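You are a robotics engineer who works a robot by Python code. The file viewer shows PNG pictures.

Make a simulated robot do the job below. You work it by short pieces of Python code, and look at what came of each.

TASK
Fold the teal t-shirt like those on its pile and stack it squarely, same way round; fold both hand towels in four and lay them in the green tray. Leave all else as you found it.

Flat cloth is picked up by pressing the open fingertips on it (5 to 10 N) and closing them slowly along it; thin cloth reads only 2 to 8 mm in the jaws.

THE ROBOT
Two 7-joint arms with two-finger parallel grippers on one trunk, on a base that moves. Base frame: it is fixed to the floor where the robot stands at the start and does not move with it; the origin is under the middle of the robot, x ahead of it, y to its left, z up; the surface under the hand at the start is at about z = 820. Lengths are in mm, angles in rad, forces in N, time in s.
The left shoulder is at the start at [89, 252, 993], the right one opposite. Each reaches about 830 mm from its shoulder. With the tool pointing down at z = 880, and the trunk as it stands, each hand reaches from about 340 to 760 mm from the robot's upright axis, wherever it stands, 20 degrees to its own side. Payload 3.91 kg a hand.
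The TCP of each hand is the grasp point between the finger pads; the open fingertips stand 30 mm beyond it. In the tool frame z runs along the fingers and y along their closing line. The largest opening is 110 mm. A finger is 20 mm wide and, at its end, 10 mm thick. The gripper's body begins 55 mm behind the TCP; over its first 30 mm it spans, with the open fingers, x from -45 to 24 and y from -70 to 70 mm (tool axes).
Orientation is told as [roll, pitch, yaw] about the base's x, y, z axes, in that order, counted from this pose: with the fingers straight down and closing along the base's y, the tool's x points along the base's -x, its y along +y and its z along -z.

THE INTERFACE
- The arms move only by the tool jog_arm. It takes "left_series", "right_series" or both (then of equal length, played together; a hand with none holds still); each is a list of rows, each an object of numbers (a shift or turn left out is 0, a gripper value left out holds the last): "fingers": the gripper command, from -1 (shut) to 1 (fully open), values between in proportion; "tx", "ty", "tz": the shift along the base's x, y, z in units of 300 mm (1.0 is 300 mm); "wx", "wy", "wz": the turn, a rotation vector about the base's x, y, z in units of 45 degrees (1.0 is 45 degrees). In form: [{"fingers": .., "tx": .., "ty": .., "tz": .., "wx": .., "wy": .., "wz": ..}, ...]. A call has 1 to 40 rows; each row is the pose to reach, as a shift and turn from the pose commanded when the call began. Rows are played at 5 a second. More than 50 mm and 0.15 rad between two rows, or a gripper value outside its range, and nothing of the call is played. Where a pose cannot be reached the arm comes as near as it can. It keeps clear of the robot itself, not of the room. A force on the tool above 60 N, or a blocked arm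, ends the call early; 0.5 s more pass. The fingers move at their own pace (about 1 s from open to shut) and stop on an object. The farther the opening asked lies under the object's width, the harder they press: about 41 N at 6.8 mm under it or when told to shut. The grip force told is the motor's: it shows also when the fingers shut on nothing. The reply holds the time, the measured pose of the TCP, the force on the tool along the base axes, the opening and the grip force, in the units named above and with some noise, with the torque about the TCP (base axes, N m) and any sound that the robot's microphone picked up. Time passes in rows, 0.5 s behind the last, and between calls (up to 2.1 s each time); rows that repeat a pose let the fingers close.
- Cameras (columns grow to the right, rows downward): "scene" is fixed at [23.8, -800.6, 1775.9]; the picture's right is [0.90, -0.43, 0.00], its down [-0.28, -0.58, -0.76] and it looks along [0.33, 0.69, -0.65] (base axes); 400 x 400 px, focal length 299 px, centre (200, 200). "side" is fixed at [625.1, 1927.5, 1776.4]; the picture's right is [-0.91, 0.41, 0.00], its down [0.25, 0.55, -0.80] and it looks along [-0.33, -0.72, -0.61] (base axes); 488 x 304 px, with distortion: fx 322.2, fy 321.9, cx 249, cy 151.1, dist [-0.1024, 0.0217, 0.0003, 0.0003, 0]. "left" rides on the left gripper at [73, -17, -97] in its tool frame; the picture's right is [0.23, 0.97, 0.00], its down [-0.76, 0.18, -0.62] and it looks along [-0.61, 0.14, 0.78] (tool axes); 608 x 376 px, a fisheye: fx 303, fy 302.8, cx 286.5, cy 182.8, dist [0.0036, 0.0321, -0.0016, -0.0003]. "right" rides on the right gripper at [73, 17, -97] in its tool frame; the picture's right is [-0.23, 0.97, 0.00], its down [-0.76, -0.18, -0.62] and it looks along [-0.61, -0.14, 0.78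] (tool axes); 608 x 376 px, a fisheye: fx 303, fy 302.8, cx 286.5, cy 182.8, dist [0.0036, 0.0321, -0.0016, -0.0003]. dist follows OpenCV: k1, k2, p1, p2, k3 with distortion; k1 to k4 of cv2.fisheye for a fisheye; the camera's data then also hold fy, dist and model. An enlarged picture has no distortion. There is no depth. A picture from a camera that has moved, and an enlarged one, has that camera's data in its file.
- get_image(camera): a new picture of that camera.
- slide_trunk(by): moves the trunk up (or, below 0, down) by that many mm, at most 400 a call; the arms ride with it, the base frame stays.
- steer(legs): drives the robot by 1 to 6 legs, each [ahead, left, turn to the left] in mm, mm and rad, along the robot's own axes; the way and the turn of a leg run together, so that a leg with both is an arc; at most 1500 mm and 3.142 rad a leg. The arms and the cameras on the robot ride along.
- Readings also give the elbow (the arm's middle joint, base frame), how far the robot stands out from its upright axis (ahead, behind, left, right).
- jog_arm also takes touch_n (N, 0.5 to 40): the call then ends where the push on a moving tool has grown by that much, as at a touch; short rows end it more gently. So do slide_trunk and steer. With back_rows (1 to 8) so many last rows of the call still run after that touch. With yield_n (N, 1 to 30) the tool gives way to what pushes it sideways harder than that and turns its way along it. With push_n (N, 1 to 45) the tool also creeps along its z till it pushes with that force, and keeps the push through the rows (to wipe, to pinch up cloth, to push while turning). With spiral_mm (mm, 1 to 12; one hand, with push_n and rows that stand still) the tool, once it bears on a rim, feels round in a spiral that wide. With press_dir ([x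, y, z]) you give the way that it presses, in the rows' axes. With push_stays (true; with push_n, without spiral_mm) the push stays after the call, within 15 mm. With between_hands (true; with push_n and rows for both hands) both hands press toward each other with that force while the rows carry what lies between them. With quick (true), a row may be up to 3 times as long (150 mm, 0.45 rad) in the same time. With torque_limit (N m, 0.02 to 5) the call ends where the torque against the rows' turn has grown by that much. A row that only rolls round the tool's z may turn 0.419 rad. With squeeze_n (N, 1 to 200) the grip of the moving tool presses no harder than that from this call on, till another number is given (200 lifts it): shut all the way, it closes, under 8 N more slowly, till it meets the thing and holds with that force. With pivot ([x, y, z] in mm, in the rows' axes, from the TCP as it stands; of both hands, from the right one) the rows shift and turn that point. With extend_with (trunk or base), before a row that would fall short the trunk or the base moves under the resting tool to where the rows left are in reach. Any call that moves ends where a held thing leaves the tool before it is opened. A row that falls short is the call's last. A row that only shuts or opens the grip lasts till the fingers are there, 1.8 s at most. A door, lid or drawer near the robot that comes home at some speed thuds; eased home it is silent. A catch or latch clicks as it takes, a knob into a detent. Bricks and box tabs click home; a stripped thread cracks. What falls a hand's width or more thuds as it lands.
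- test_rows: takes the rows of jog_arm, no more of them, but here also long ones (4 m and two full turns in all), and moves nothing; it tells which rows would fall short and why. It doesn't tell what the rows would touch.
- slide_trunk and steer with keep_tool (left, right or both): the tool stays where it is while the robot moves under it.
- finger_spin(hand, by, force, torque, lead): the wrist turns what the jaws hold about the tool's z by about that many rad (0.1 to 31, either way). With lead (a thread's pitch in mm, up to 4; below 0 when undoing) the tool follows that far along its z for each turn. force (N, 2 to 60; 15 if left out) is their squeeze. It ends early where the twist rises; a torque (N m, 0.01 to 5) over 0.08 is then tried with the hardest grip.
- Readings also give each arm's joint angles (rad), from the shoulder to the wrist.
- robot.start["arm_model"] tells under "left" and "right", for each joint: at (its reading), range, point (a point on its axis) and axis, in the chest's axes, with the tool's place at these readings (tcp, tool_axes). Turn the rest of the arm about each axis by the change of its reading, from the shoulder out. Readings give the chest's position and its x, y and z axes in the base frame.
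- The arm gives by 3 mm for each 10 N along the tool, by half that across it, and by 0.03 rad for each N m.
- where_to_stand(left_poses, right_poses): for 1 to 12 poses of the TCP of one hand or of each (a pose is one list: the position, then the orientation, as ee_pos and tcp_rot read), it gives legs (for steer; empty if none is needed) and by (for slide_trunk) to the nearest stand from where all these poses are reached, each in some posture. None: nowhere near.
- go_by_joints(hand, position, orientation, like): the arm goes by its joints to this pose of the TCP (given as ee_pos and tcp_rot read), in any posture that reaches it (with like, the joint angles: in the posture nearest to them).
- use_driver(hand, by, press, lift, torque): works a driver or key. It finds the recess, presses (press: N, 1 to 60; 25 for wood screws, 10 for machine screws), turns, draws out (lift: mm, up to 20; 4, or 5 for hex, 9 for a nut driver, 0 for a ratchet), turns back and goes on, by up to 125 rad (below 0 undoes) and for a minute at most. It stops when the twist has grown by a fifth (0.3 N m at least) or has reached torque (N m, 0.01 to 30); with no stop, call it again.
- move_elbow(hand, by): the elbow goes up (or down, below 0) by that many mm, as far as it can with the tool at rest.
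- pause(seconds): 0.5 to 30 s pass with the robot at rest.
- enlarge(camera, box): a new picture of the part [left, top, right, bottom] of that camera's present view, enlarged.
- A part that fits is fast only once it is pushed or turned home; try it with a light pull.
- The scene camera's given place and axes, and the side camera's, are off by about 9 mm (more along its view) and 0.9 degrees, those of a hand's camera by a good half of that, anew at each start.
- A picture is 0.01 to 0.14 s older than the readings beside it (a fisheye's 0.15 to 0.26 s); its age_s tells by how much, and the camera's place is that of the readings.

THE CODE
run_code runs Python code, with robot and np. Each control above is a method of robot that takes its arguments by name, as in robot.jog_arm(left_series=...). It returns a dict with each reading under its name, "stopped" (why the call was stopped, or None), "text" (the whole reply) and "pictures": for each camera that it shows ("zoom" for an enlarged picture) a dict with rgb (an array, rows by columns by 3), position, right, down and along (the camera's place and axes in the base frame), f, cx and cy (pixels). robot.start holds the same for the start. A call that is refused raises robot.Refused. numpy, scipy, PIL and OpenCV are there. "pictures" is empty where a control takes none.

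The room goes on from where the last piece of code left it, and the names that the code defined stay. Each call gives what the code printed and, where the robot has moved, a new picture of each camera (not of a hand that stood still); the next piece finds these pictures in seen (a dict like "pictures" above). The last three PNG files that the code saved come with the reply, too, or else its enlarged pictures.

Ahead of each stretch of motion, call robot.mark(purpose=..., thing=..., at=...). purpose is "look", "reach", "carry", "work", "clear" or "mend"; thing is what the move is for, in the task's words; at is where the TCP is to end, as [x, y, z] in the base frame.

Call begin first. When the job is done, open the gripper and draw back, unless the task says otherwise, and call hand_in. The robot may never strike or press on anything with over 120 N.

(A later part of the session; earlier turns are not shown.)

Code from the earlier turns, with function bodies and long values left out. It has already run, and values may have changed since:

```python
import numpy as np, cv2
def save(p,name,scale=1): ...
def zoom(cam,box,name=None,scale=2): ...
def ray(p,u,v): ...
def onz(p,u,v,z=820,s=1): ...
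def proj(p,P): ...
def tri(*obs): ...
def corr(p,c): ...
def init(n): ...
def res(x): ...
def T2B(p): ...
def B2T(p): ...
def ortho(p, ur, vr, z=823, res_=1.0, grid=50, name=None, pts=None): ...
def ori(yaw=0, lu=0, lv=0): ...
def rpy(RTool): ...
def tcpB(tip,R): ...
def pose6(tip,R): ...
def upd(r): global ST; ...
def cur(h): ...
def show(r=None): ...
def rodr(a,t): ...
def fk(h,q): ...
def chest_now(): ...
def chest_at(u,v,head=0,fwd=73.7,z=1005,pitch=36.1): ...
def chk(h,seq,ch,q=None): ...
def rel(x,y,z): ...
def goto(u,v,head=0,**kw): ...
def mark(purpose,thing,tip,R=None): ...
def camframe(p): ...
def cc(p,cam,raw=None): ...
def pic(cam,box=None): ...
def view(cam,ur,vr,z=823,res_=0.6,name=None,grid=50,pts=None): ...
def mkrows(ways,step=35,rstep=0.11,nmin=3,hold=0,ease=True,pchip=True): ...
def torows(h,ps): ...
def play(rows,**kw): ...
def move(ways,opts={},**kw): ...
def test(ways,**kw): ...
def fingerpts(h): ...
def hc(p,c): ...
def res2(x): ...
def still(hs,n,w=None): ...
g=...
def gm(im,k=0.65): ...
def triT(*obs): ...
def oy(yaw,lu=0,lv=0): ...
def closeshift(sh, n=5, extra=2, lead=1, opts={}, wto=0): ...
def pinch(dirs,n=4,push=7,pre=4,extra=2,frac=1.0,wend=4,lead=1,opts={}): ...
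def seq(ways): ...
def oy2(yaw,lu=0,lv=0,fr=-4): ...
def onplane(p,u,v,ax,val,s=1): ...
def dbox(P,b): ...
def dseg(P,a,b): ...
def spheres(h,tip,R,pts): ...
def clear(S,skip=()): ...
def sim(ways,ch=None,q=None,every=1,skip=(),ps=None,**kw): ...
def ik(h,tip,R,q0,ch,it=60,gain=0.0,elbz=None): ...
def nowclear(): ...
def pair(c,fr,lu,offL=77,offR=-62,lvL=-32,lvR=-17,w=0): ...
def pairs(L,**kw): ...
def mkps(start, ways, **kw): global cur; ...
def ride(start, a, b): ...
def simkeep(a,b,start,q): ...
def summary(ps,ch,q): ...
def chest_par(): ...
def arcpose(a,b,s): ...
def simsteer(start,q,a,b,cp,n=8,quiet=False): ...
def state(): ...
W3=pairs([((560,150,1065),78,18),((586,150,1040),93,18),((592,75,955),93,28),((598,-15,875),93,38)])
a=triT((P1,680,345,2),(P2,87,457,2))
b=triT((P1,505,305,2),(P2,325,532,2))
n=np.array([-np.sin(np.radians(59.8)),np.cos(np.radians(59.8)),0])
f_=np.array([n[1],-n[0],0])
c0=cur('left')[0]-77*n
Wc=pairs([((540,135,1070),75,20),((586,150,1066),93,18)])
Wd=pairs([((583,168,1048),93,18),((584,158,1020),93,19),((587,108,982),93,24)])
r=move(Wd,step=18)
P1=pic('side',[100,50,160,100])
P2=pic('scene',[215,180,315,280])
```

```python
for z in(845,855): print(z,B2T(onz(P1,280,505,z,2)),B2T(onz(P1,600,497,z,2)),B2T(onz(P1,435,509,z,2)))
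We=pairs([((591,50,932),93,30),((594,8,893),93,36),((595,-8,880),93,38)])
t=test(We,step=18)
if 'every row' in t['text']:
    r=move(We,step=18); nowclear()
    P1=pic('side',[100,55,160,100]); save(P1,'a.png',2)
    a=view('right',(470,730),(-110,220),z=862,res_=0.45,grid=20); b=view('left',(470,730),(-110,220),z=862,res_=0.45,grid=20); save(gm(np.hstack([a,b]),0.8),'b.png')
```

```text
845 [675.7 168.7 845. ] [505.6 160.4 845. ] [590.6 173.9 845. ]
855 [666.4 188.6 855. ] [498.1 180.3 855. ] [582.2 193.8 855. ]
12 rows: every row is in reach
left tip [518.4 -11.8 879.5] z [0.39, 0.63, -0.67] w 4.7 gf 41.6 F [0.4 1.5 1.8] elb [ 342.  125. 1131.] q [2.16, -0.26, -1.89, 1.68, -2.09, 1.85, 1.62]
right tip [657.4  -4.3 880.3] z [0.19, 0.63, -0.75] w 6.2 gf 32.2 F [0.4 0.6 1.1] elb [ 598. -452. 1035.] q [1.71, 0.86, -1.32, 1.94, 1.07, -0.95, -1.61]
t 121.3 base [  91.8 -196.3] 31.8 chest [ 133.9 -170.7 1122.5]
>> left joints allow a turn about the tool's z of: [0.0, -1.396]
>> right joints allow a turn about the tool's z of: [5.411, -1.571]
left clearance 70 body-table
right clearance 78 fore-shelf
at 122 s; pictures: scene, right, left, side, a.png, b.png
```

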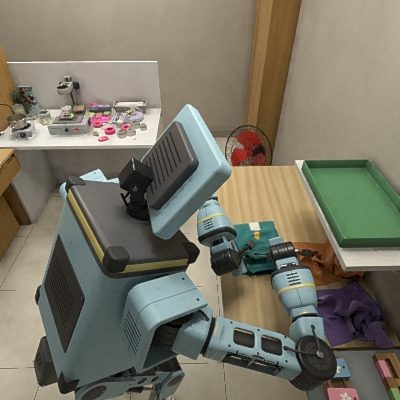

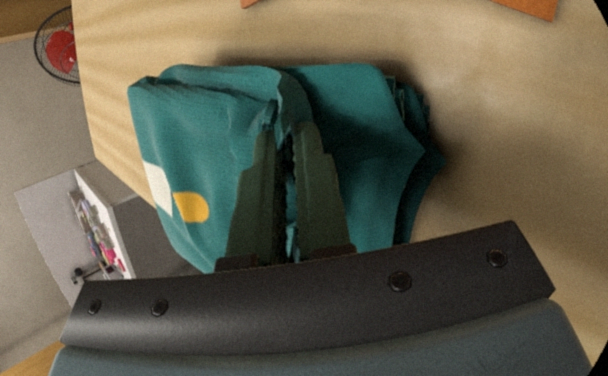

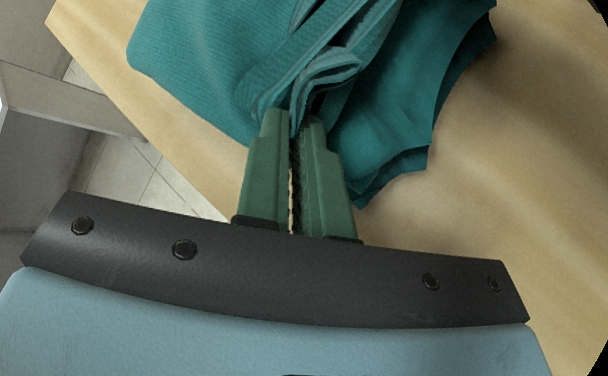

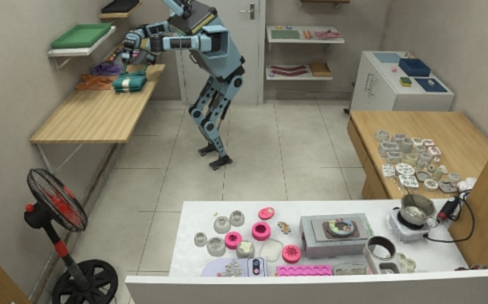

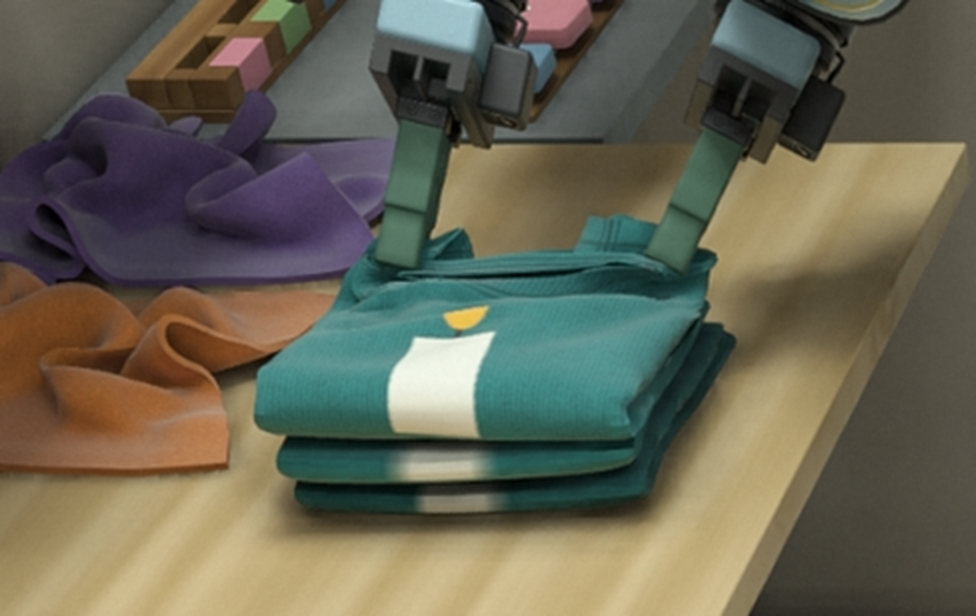

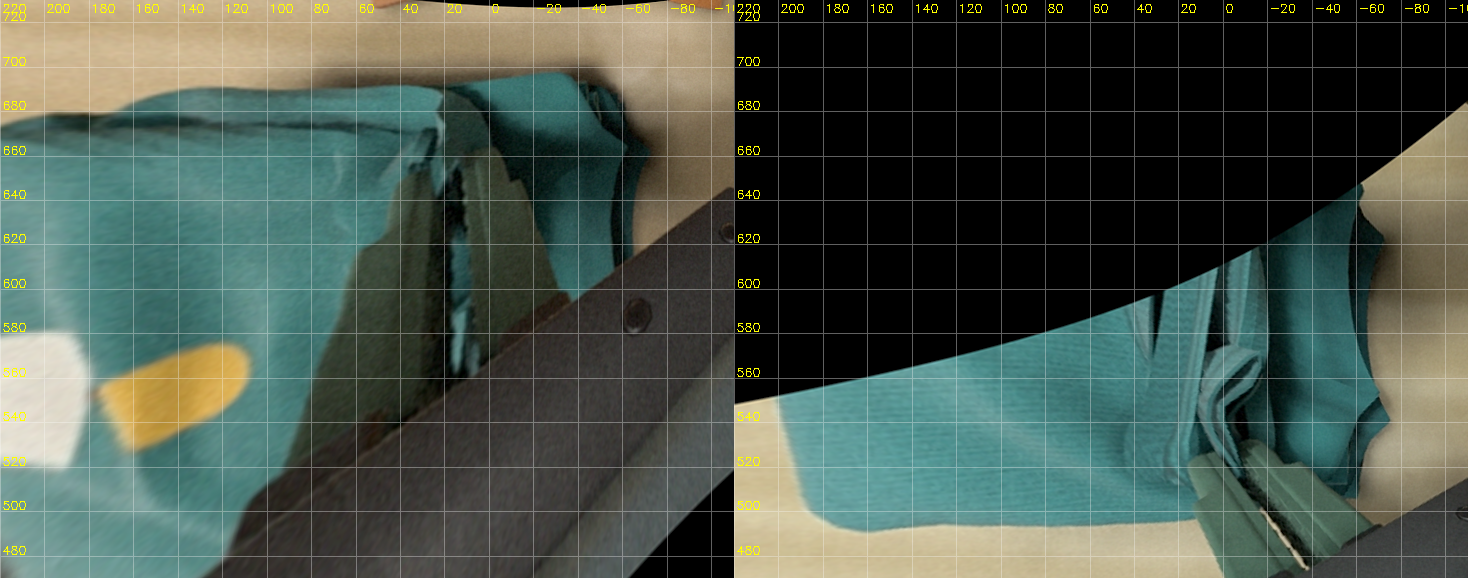

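```python
pl=pic('left'); pr=pic('right')
print('near corner',triT((P1,628,410,2),(pl,130,66,1)))
print('far corner',triT((P1,258,385,2),(pr,131,87,1)))
print('print',triT((P1,412,338,2),(pr,160,163,1)),triT((P1,495,333,2),(pr,172,217,1)))
for (u,v,z) in((440,462,845),(445,495,828),(435,415,866),(435,415,872),(277,462,845),(635,450,845),(255,405,868),(632,415,868)): print((u,v,z),B2T(onz(P1,u,v,z,2)))
save(pic('scene',[225,210,295,280]),'a.png',2); save(g(pic('left',[200,0,450,200]),0.8),'b.png',1.5); save(g(pic('right',[170,30,420,230]),0.8),'c.png',1.5)
```

```text
near corner (array([494.6, 143.3, 875.8]), [1.0, 1.0])
far corner (array([672.9, 151.6, 894.7]), [4.9, 4.9])
print (array([613.4, 111.2, 897.6]), [7.8, 7.8]) (array([568.7, 109.6, 898.9]), [4.2, 4.2])
(440, 462, 845) [596.5 136.3 845. ]
(445, 495, 828) [597.5 138.  828. ]
(435, 415, 866) [596.6 127.6 866. ]
(435, 415, 872) [591.4 140.1 872. ]
(277, 462, 845) [676.8 135.7 845. ]
(635, 450, 845) [503.9 123.8 845. ]
(255, 405, 868) [686.8 120.1 868. ]
(632, 415, 868) [498.2 132.4 868. ]
at 126 s; pictures: a.png, b.png, c.png
```

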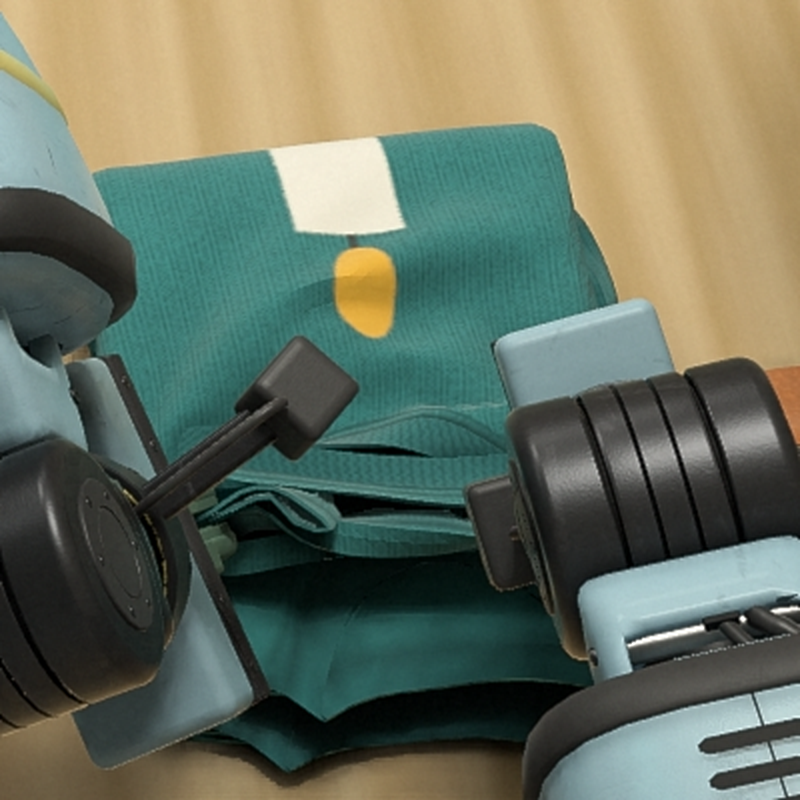

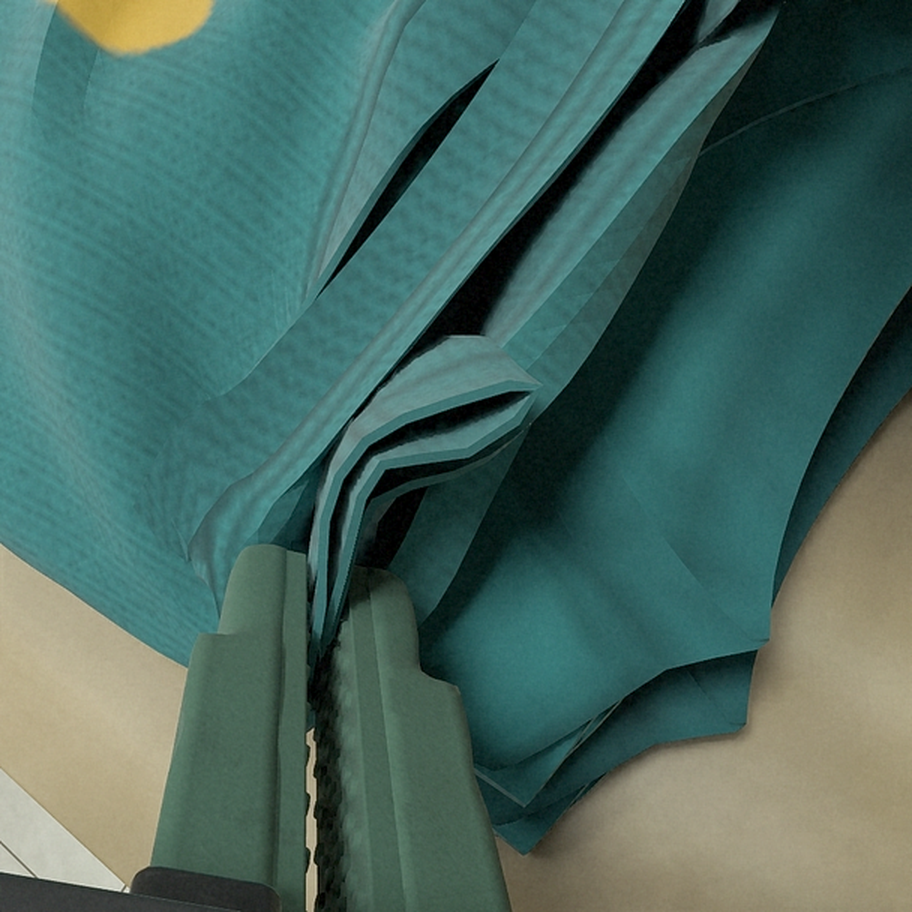

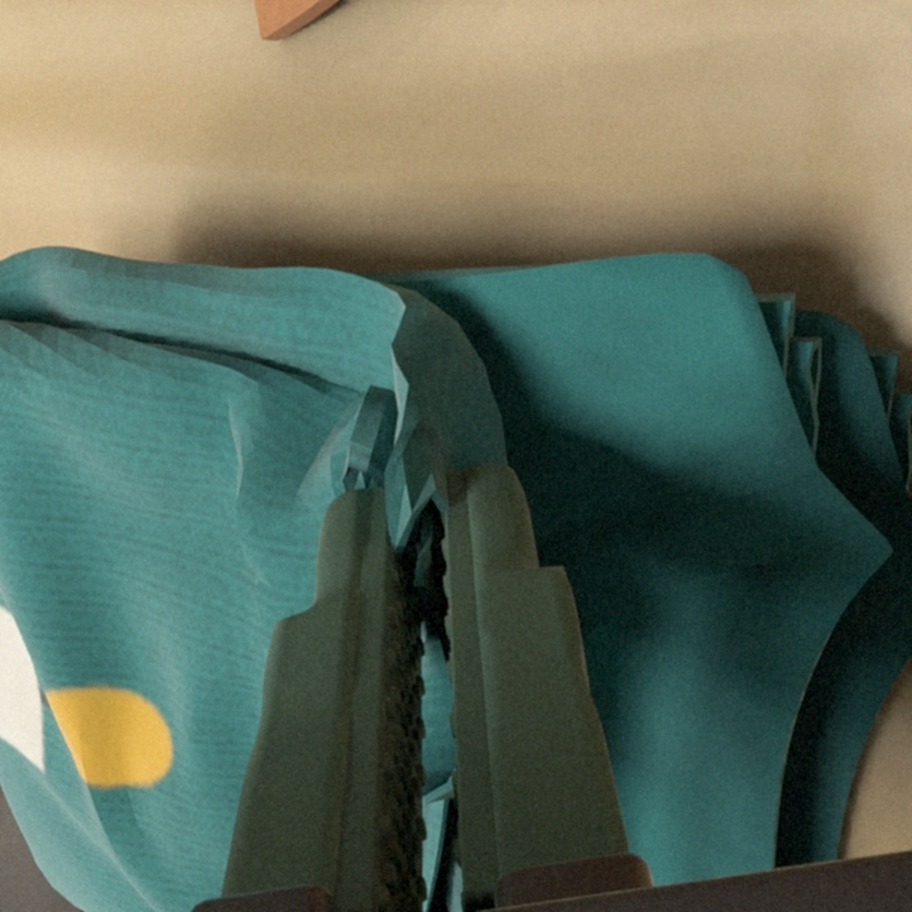

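```python
mark('clear','teal t-shirt',(600,-90,950),oy2(90,30,-17,93))
L={}
for h in('left','right'):
    t,R,w=cur(h); y=R[:,1]*np.sign(R[2,1]); t=t+np.array([0,-5,2.]); back=np.array([0,-0.85,0.5])
    L[h]=[(t,R,0),(t+4*y,R,0),(t+9*y,R,16),(t+11*y,R,26),(t+11*y+10*back,R,26),(t+11*y+26*back,R,26),(t+11*y+46*back+[0,0,4],R,26),(t+11*y+62*back+[0,0,14],R,26)]
rows=seq(L); t=robot.test_rows(**rows); print(t['text'])
```

```text
left hand would fall short: row 7, 8 (row 7: the arm would meet the robot's body; short by 22.0 mm and 0.0 rad; the last pose is in reach with the trunk moved by 100.0 mm; with extend_with the robot looks for a place from which the rows are in reach)
at 126 s; pictures: scene, side
```

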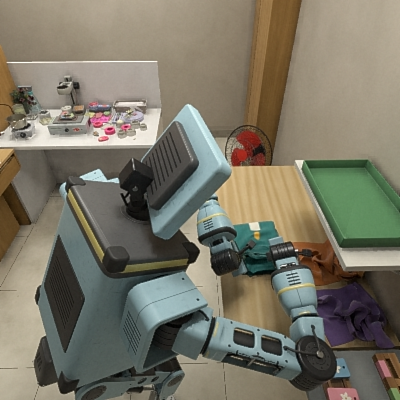

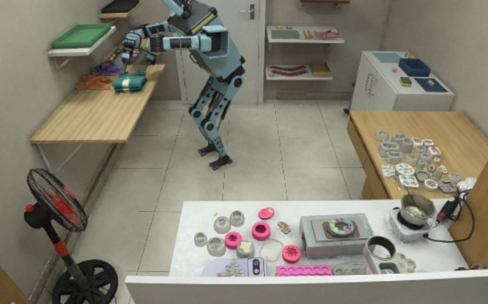

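```python
L={}
for h,lv in(('left',-32),('right',-17)):
    t,R,w=cur(h); y=R[:,1]*np.sign(R[2,1]); t=t+np.array([0,-5,2.]); back=np.array([0,-0.85,0.5]); O=lambda lu:oy2(90,lu,lv,93)
    L[h]=[(t,R,0),(t+4*y,R,0),(t+9*y,R,16),(t+11*y,R,26),(t+11*y+10*back,O(37),26),(t+11*y+26*back,O(33),26),(t+11*y+46*back+[0,0,4],O(28),26),(t+11*y+60*back+[0,0,16],O(23),26)]
rows=seq(L); t=robot.test_rows(**rows); print(t['text'])
if 'every row' in t['text']:
    r=play(rows); nowclear()
    save(pic('scene',[225,210,295,280]),'a.png',2); save(pic('side',[100,55,160,100]),'b.png',2); save(g(pic('right',[80,20,360,260]),0.8),'c.png',1.5)
```

```text
every row is in reach
left tip [513.9 -59.2 933.9] z [0.46, 0.42, -0.78] w 26.0 gf 0.0 F [-0.5  0.2  0.2] elb [ 333.  141. 1172.] q [2.27, -0.19, -1.73, 1.8, -1.98, 1.72, 1.6]
right tip [654.9 -51.9 935. ] z [0.25, 0.4, -0.88] w 26.0 gf 0.1 F [ 0.7  0.2 -0.4] elb [ 608. -444. 1082.] q [1.91, 0.85, -1.32, 2.0, 1.21, -1.35, -1.55]
t 131.1 base [  91.9 -196.2] 31.8 chest [ 134.3 -170.9 1123.7]
>> left joints allow a turn about the tool's z of: [0.524, -1.571]
>> right joints allow a turn about the tool's z of: [4.887, -1.396]
left clearance 146 body-table
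right clearance 40 cam-shelf
at 131 s; pictures: scene, right, left, side, a.png, b.png, c.png
```

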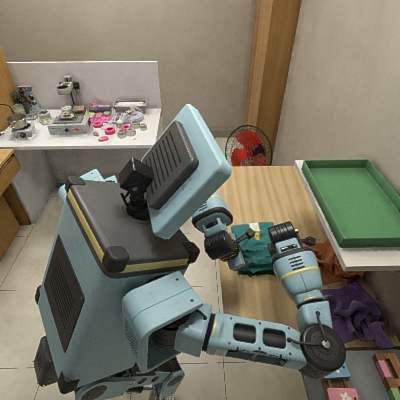

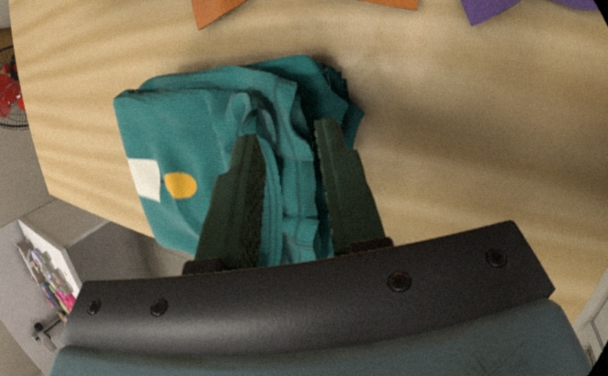

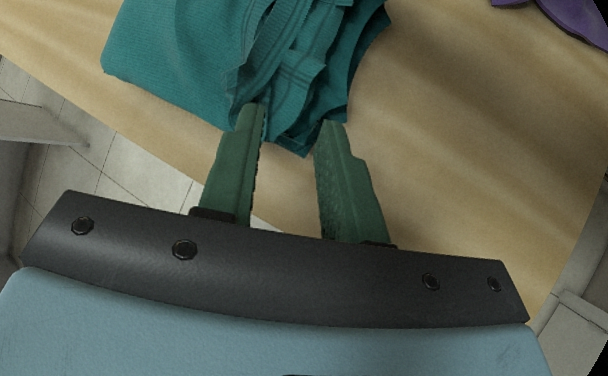

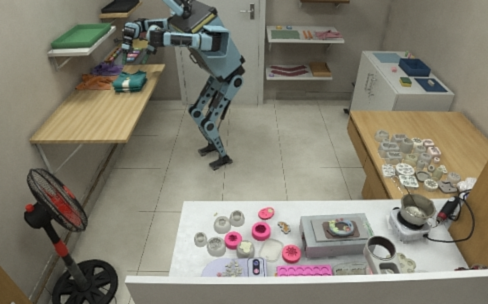

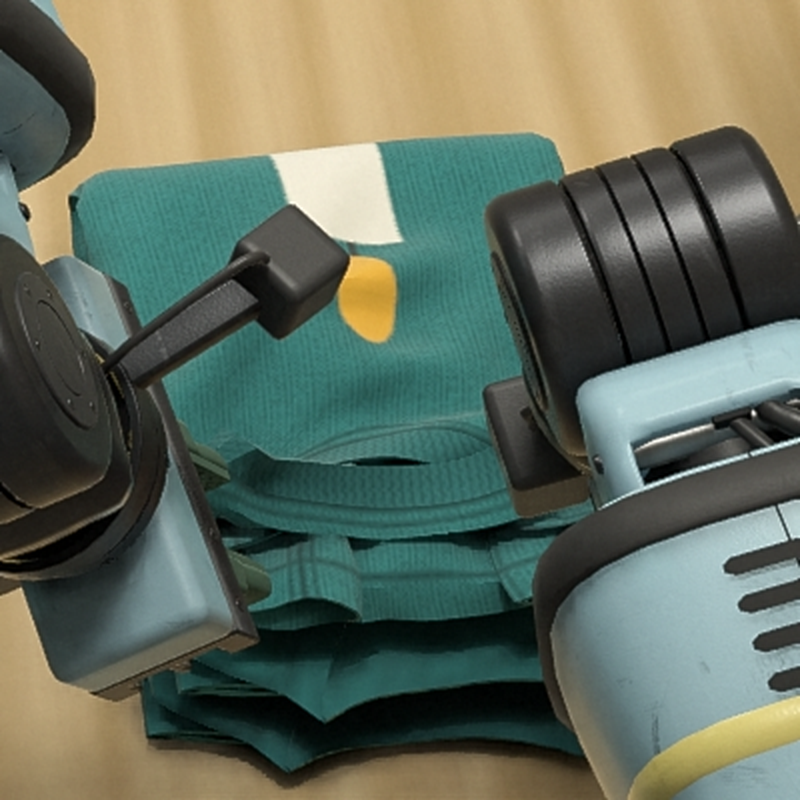

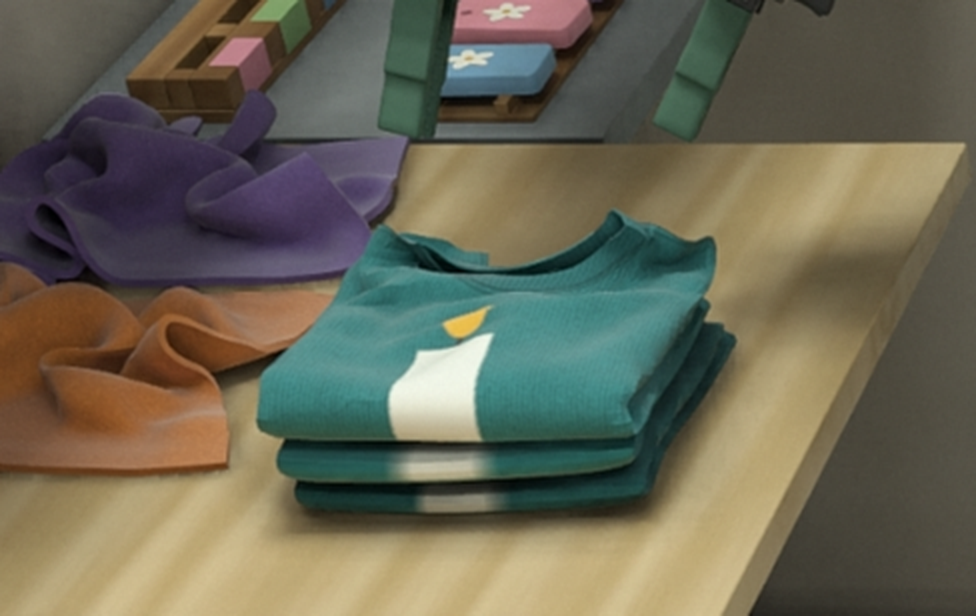

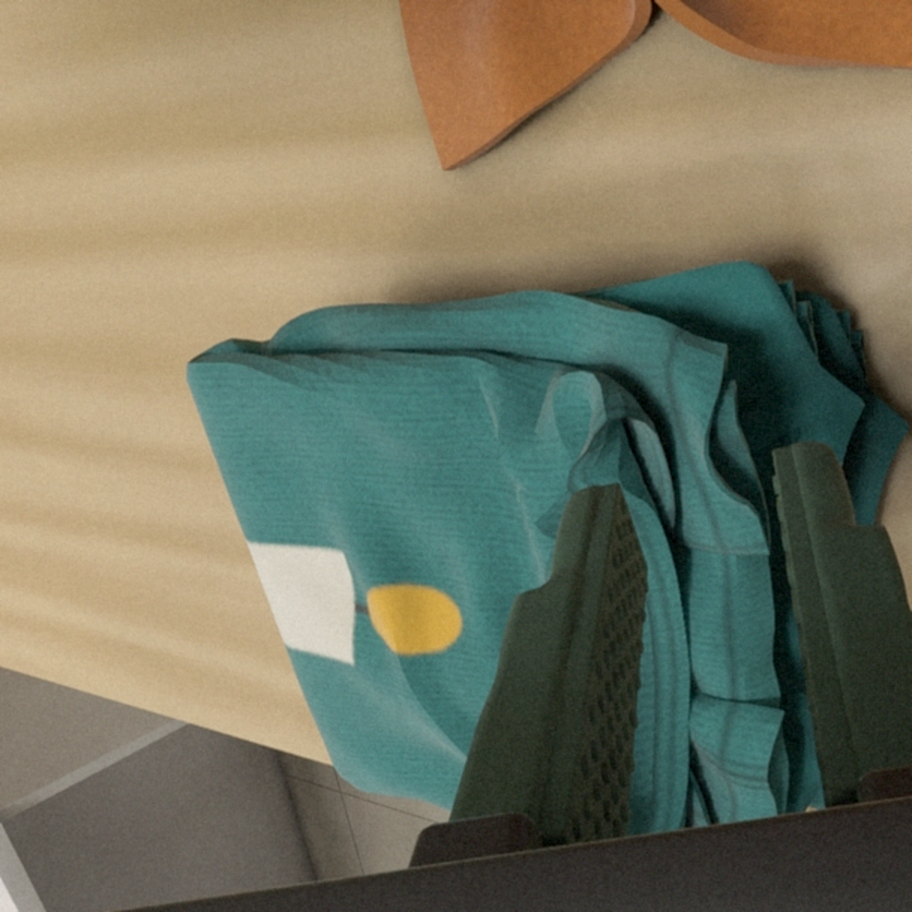

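```python
Q1=pic('side',[112,64,148,86]); Q2=pic('left',[190,0,370,170]); Q3=pic('right',[200,60,340,220])
save(g(Q1,0.8),'a.png',2); save(g(Q2,0.7),'b.png',1.5); save(g(Q3,0.8),'c.png',1.5)
```

```text
at 131 s; pictures: a.png, b.png, c.png
```

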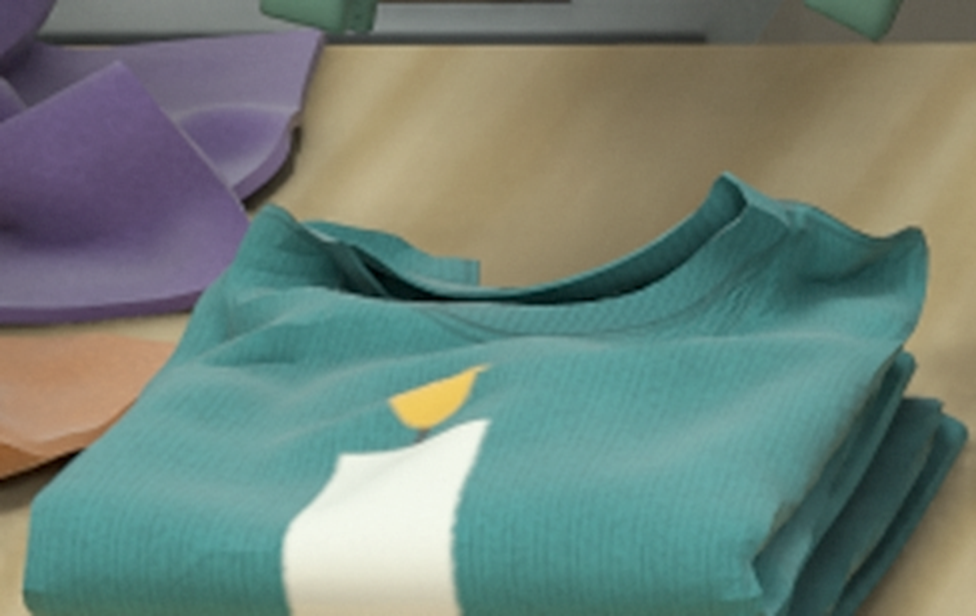

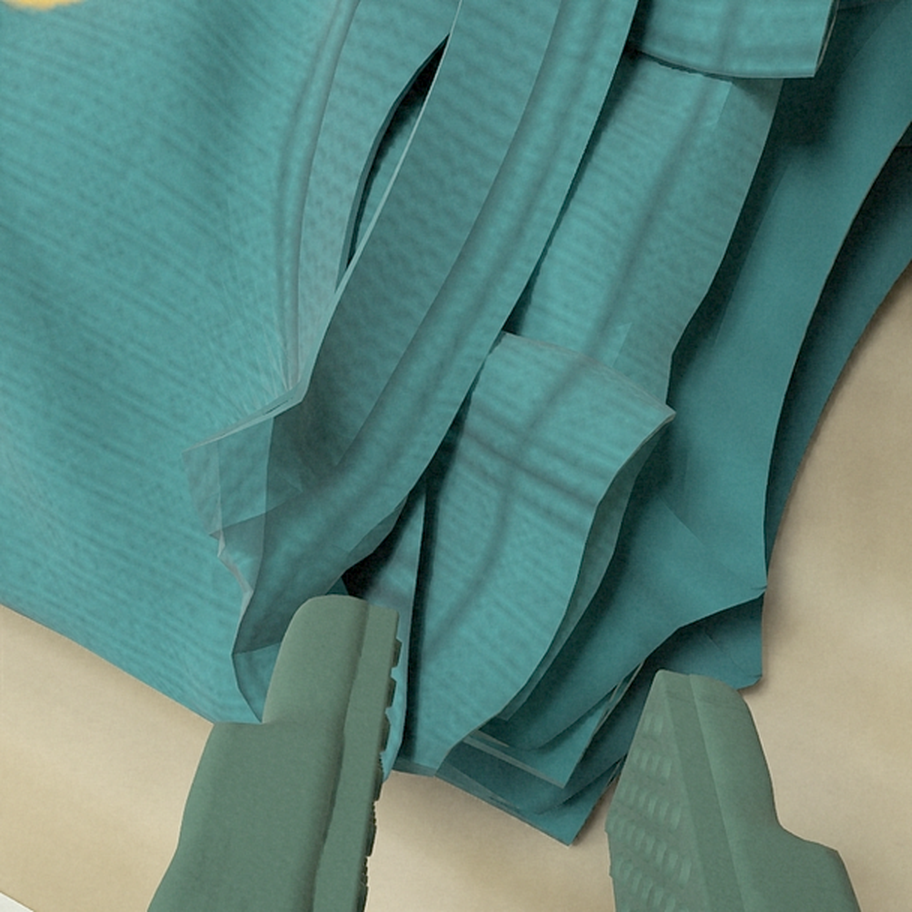

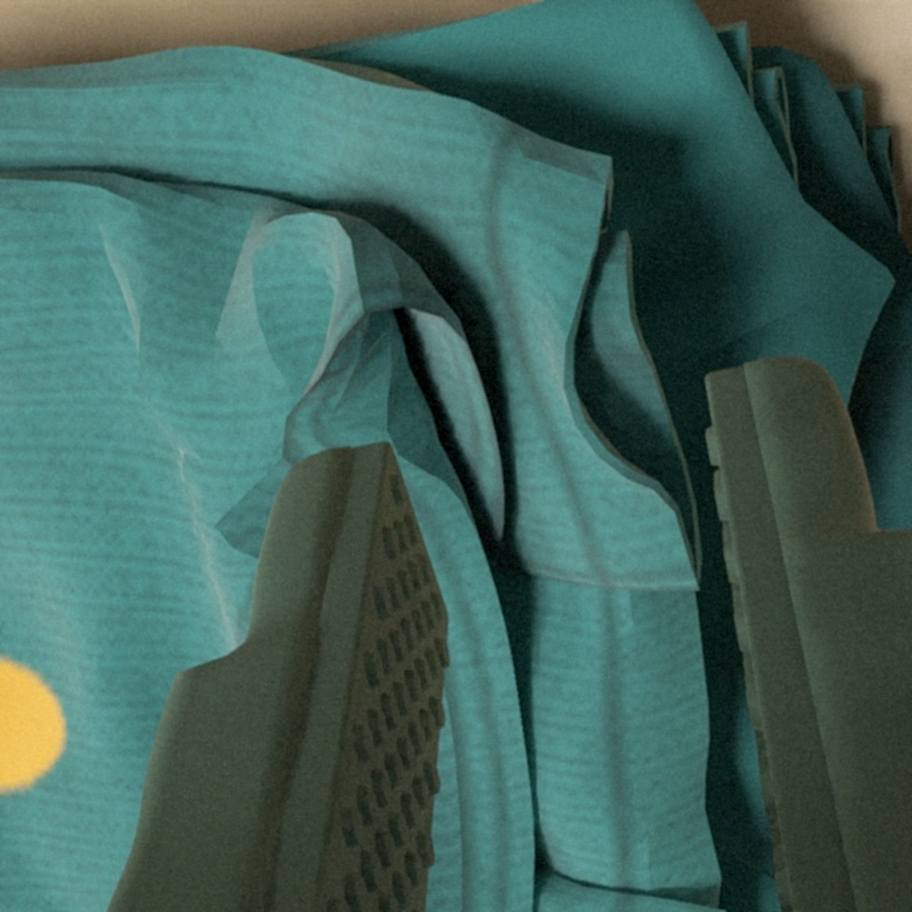

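```python
Q4=pic('scene',[225,210,295,280])
print('near neck apex',triT((Q1,727,175,2),(Q2,302,400,1.5),(Q4,245,445,2)))
print('near neck tip',triT((Q1,790,225,2),(Q2,185,452,1.5)))
print('near shoulder',triT((Q1,918,230,2),(Q2,235,655,1.5)))
print('near hem flap corner',triT((Q2,672,412,1.5),(Q4,360,620,2)))
print('far hem flap corner',triT((Q2,815,75,1.5),(Q3,697,588,1.5),(Q4,505,600,2)),triT((Q1,480,262,2),(Q3,697,588,1.5)))
print('far apex',triT((Q1,270,207,2),(Q3,335,225,1.5)))
print('far neck tip',triT((Q1,385,295,2),(Q3,217,527,1.5)))
print('pile neck near',triT((Q2,765,590,1.5),(Q4,325,720,2)))
for z in(875,885): print('hem corner far',B2T(onz(Q3,610,158,z,1.5)))
```

```text
near neck apex (array([535.4,  -8.5, 914.2]), [0.6, 5.4, 5.6])
near neck tip (array([523.4,   3.3, 905.7]), [5.1, 5.1])
near shoulder (array([499. , -12.6, 896.6]), [7.8, 7.8])
near hem flap corner (array([566.3, -48.5, 879.2]), [1.1, 1.1])
far hem flap corner (array([620.2, -38.9, 871.5]), [4.6, 3.4, 5.3]) (array([621.1, -39.9, 875. ]), [3.6, 3.6])
far apex (array([666.6, -10.5, 903.8]), [9.2, 9.2])
far neck tip (array([626.8,  22.3, 893.1]), [7.0, 7.0])
pile neck near (array([553.9, -70.2, 856. ]), [0.7, 0.7])
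hem corner far [679.1 -28.6 875. ]
hem corner far [680. -33. 885.]
at 131 s; pictures: 344_zoom.png
```

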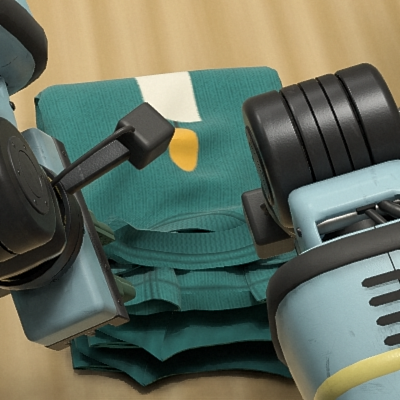

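```python
print('front neck stitch',triT((Q1,540,334,2),(Q4,402,424,2)))
print('back collar mid',triT((Q1,540,290,2),(Q4,390,464,2)))
print('near stitch end',triT((Q1,700,300,2),(Q2,292,385,1.5)))
print('flame tip',triT((pic('right'),197,186,1),(Q4,374,342,2)))
print('candle corner',triT((Q1,341,455,2),(Q4,402,241,2)))
for z in (880,890): print(z,B2T(onz(Q3,217,527,z,1.5)),B2T(onz(Q3,183,455,z,1.5)),B2T(onz(Q3,335,225,z+15,1.5)),B2T(onz(Q3,260,215,z+10,1.5)),B2T(onz(Q2,185,452,z+15,1.5)))
```

```text
front neck stitch (array([586.2,  23.8, 886. ]), [5.0, 5.0])
back collar mid (array([584.2,   7.3, 888.9]), [0.8, 0.8])
near stitch end (array([545.9,   5.1, 885.4]), [0.8, 0.8])
flame tip (array([590.7,  71.9, 878.6]), [1.8, 1.8])
candle corner (array([605.5, 107. , 889.5]), [0.3, 0.3])
880 [628.6  35.3 880. ] [639.3  39.5 880. ] [673.9  -1.  895. ] [674.5  13.3 890. ] [529.7  11.4 895. ]
890 [632.3  27.3 890. ] [642.4  31.3 890. ] [675.3  -7.5 905. ] [675.8   6.1 900. ] [528.5   5.6 905. ]
at 131 s; pictures: none, as the robot has not moved
```

```python
OL=lambda lu:oy2(90,lu,-36,93); OR=lambda lu:oy2(90,lu,-14,93)
Wf={'left':[((520,-15,935),OL(0),60),((524,6,922),OL(-15),70),((525,5,905),OL(-15),70),((527,-45,903),OL(-15),70),((529,-78,901),OL(-12),70)],
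    'right':[((648,-10,932),OR(0),60),((645,12,918),OR(-15),70),((645,11,900),OR(-15),70),((647,-45,899),OR(-15),70),((649,-78,897),OR(-12),70)]}
t=test(Wf,step=18); summary(mkrows(Wf,step=18)[1],chest_now(),state()[1])
```

```text
15 rows: every row is in reach
   worst (35, 'cam-shelf', 'right', 3) err 0 arms 25 {'left': [2.05, 0.15, -1.67, 2.0, -2.23, 1.16, 1.43], 'right': [2.02, 0.55, -1.53, 1.73, 1.31, -1.83, -1.47]}
at 131 s; pictures: scene, side
```

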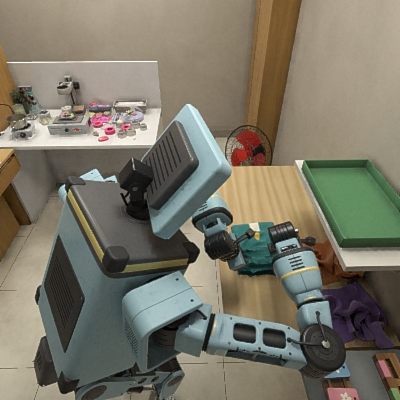

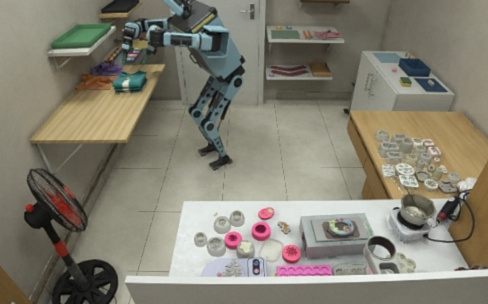

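```python
mark('work','teal t-shirt (smooth the collar flat)',(649,-78,897),OR(-12))
r=move({h:Wf[h][:4] for h in Wf},step=18)
save(pic('side',[100,55,160,100]),'a.png',2); save(g(pic('left',[100,0,400,220]),0.8),'b.png',1.5); save(g(pic('right',[100,0,400,240]),0.8),'c.png',1.5)
```

```text
left tip [526.8 -44.7 902.3] z [0.58, -0.22, -0.78] w 71.0 gf 0.0 F [-0.4  0.   0.6] elb [ 260.  279. 1100.] q [2.04, 0.28, -1.66, 2.03, -2.2, 1.07, 1.34]
right tip [646.8 -45.1 898.5] z [0.25, -0.25, -0.94] w 70.4 gf 0.1 F [-0.2 -0.4 -0.3] elb [ 607. -299. 1129.] q [2.13, 0.41, -1.68, 1.58, 1.41, -1.77, -1.45]
t 134.1 base [  91.8 -196.3] 31.8 chest [ 134.2 -170.7 1123.4]
>> left joints allow a turn about the tool's z of: [5.76, -2.618]
>> right joints allow a turn about the tool's z of: [4.538, -1.571]
at 135 s; pictures: scene, right, left, side, a.png, b.png, c.png
```

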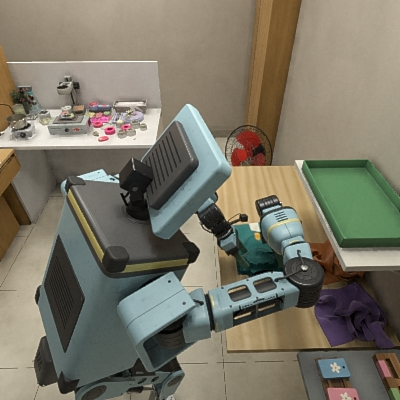

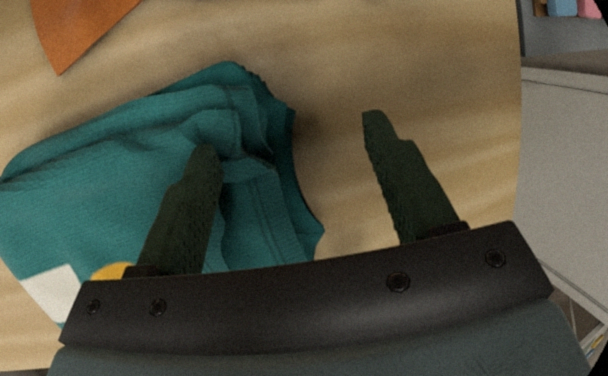

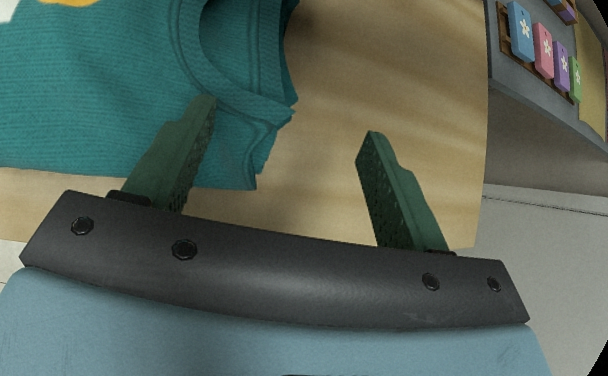

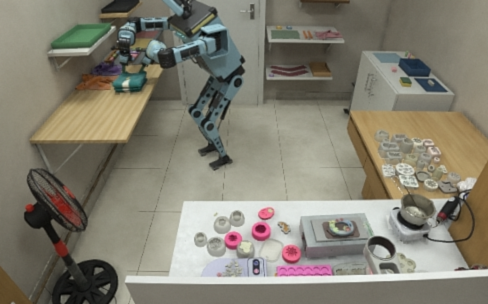

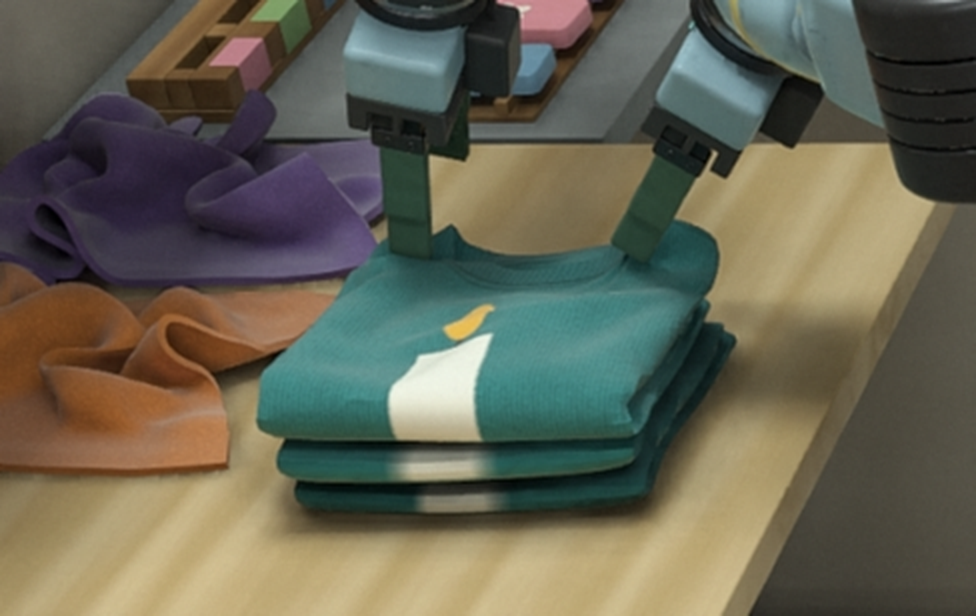

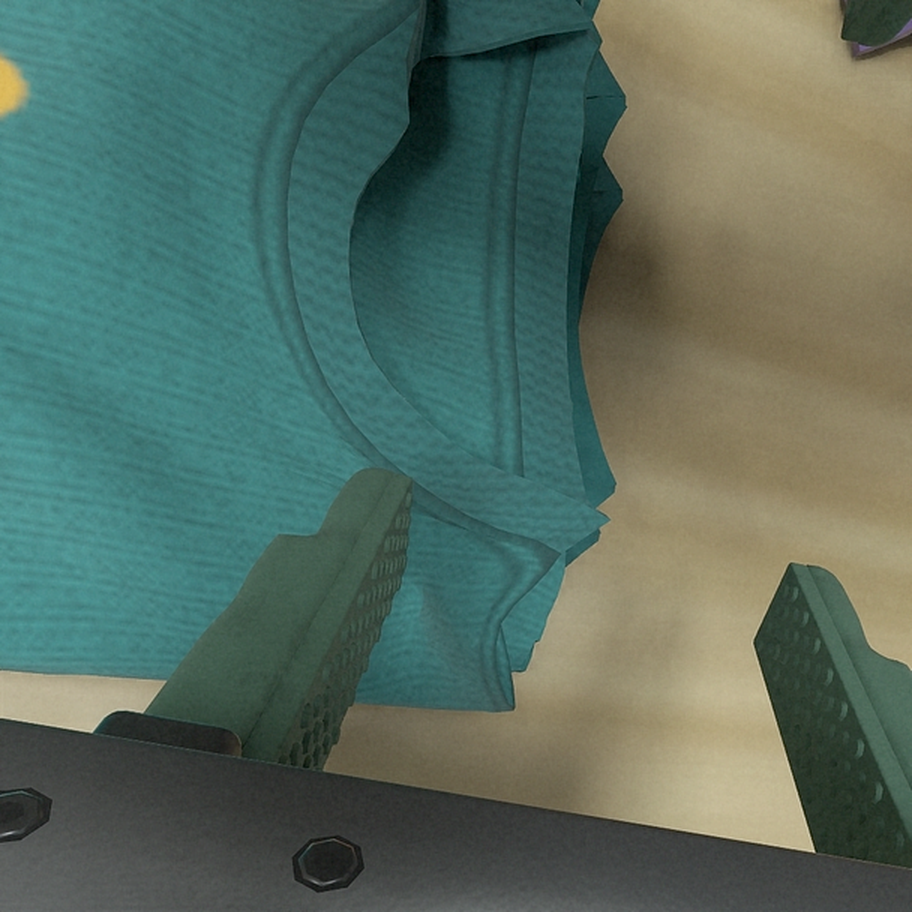

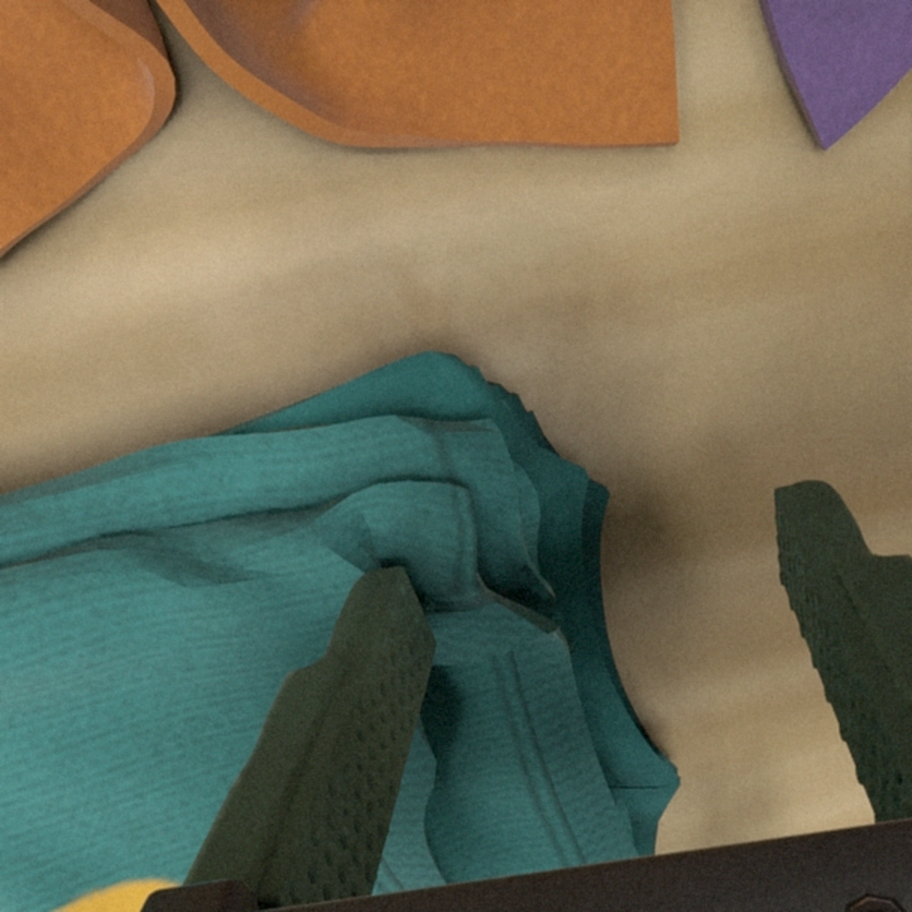

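```python
r=move({'left':[((528,-58,886),OL(-14),70)],'right':[((648,-58,882),OR(-14),70)]},step=12,opts=dict(touch_n=4))
mark('reach','orange hand towel (two near corners)',(738,82,824),ori(90,5))
Wr={'left':[((526,-56,925),OL(-12),60),((515,10,975),oy2(90,0,-25,65),45)],'right':[((648,-58,922),OR(-12),60),((640,-110,965),oy2(90,5,-5,62),45)]}
t=test(Wr,step=28); summary(mkrows(Wr,step=28)[1],chest_now(),state()[1])
if 'every row' in t['text']:
    r=move(Wr,step=28); nowclear()
    save(pic('side',[100,55,160,100]),'a.png',2); save(pic('scene',[225,210,295,280]),'b.png',2)
```

```text
left tip [527.9 -58.2 886.2] z [0.58, -0.22, -0.78] w 71.3 gf 0.3 F [-0.7  0.   1.2] elb [ 270.  268. 1088.] q [2.0, 0.24, -1.68, 2.01, -2.25, 1.09, 1.36]
right tip [647.6 -57.9 882.2] z [0.25, -0.23, -0.94] w 70.4 gf 0.1 F [ 0.4 -0.   0.9] elb [ 610. -315. 1120.] q [2.1, 0.46, -1.68, 1.63, 1.38, -1.74, -1.44]
t 136.0 base [  91.8 -196.3] 31.8 chest [ 134.  -170.7 1123.4]
>> left joints allow a turn about the tool's z of: [3.491, -2.618]
>> right joints allow a turn about the tool's z of: [4.538, -1.571]
9 rows: every row is in reach
   worst (22, 'cam-shelf', 'right', 5) err 0 arms 26 {'left': [2.24, 0.35, -1.57, 1.91, -1.65, 1.21, 0.61], 'right': [2.17, 0.79, -1.48, 1.88, 1.56, -1.67, -1.01]}
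left tip [515.4  10.  975. ] z [0.39, -0.18, -0.9] w 45.3 gf 0.0 F [-0.1 -0.   0.3] elb [ 241.  293. 1166.] q [2.24, 0.35, -1.56, 1.91, -1.65, 1.21, 0.62]
right tip [ 640.3 -110.   964.7] z [0.11, 0.03, -0.99] w 45.3 gf 0.1 F [ 0.1  0.2 -0.2] elb [ 612. -423. 1142.] q [2.18, 0.79, -1.49, 1.87, 1.57, -1.67, -1.02]
t 138.5 base [  91.8 -196.3] 31.8 chest [ 134.1 -170.4 1122.2]
>> left joints allow a turn about the tool's z of: [3.491, -2.443]
>> right joints allow a turn about the tool's z of: [4.014, -1.92]
left clearance 175 cam-shelf
right clearance 28 cam-shelf
at 138 s; pictures: scene, right, left, side, a.png, b.png
```

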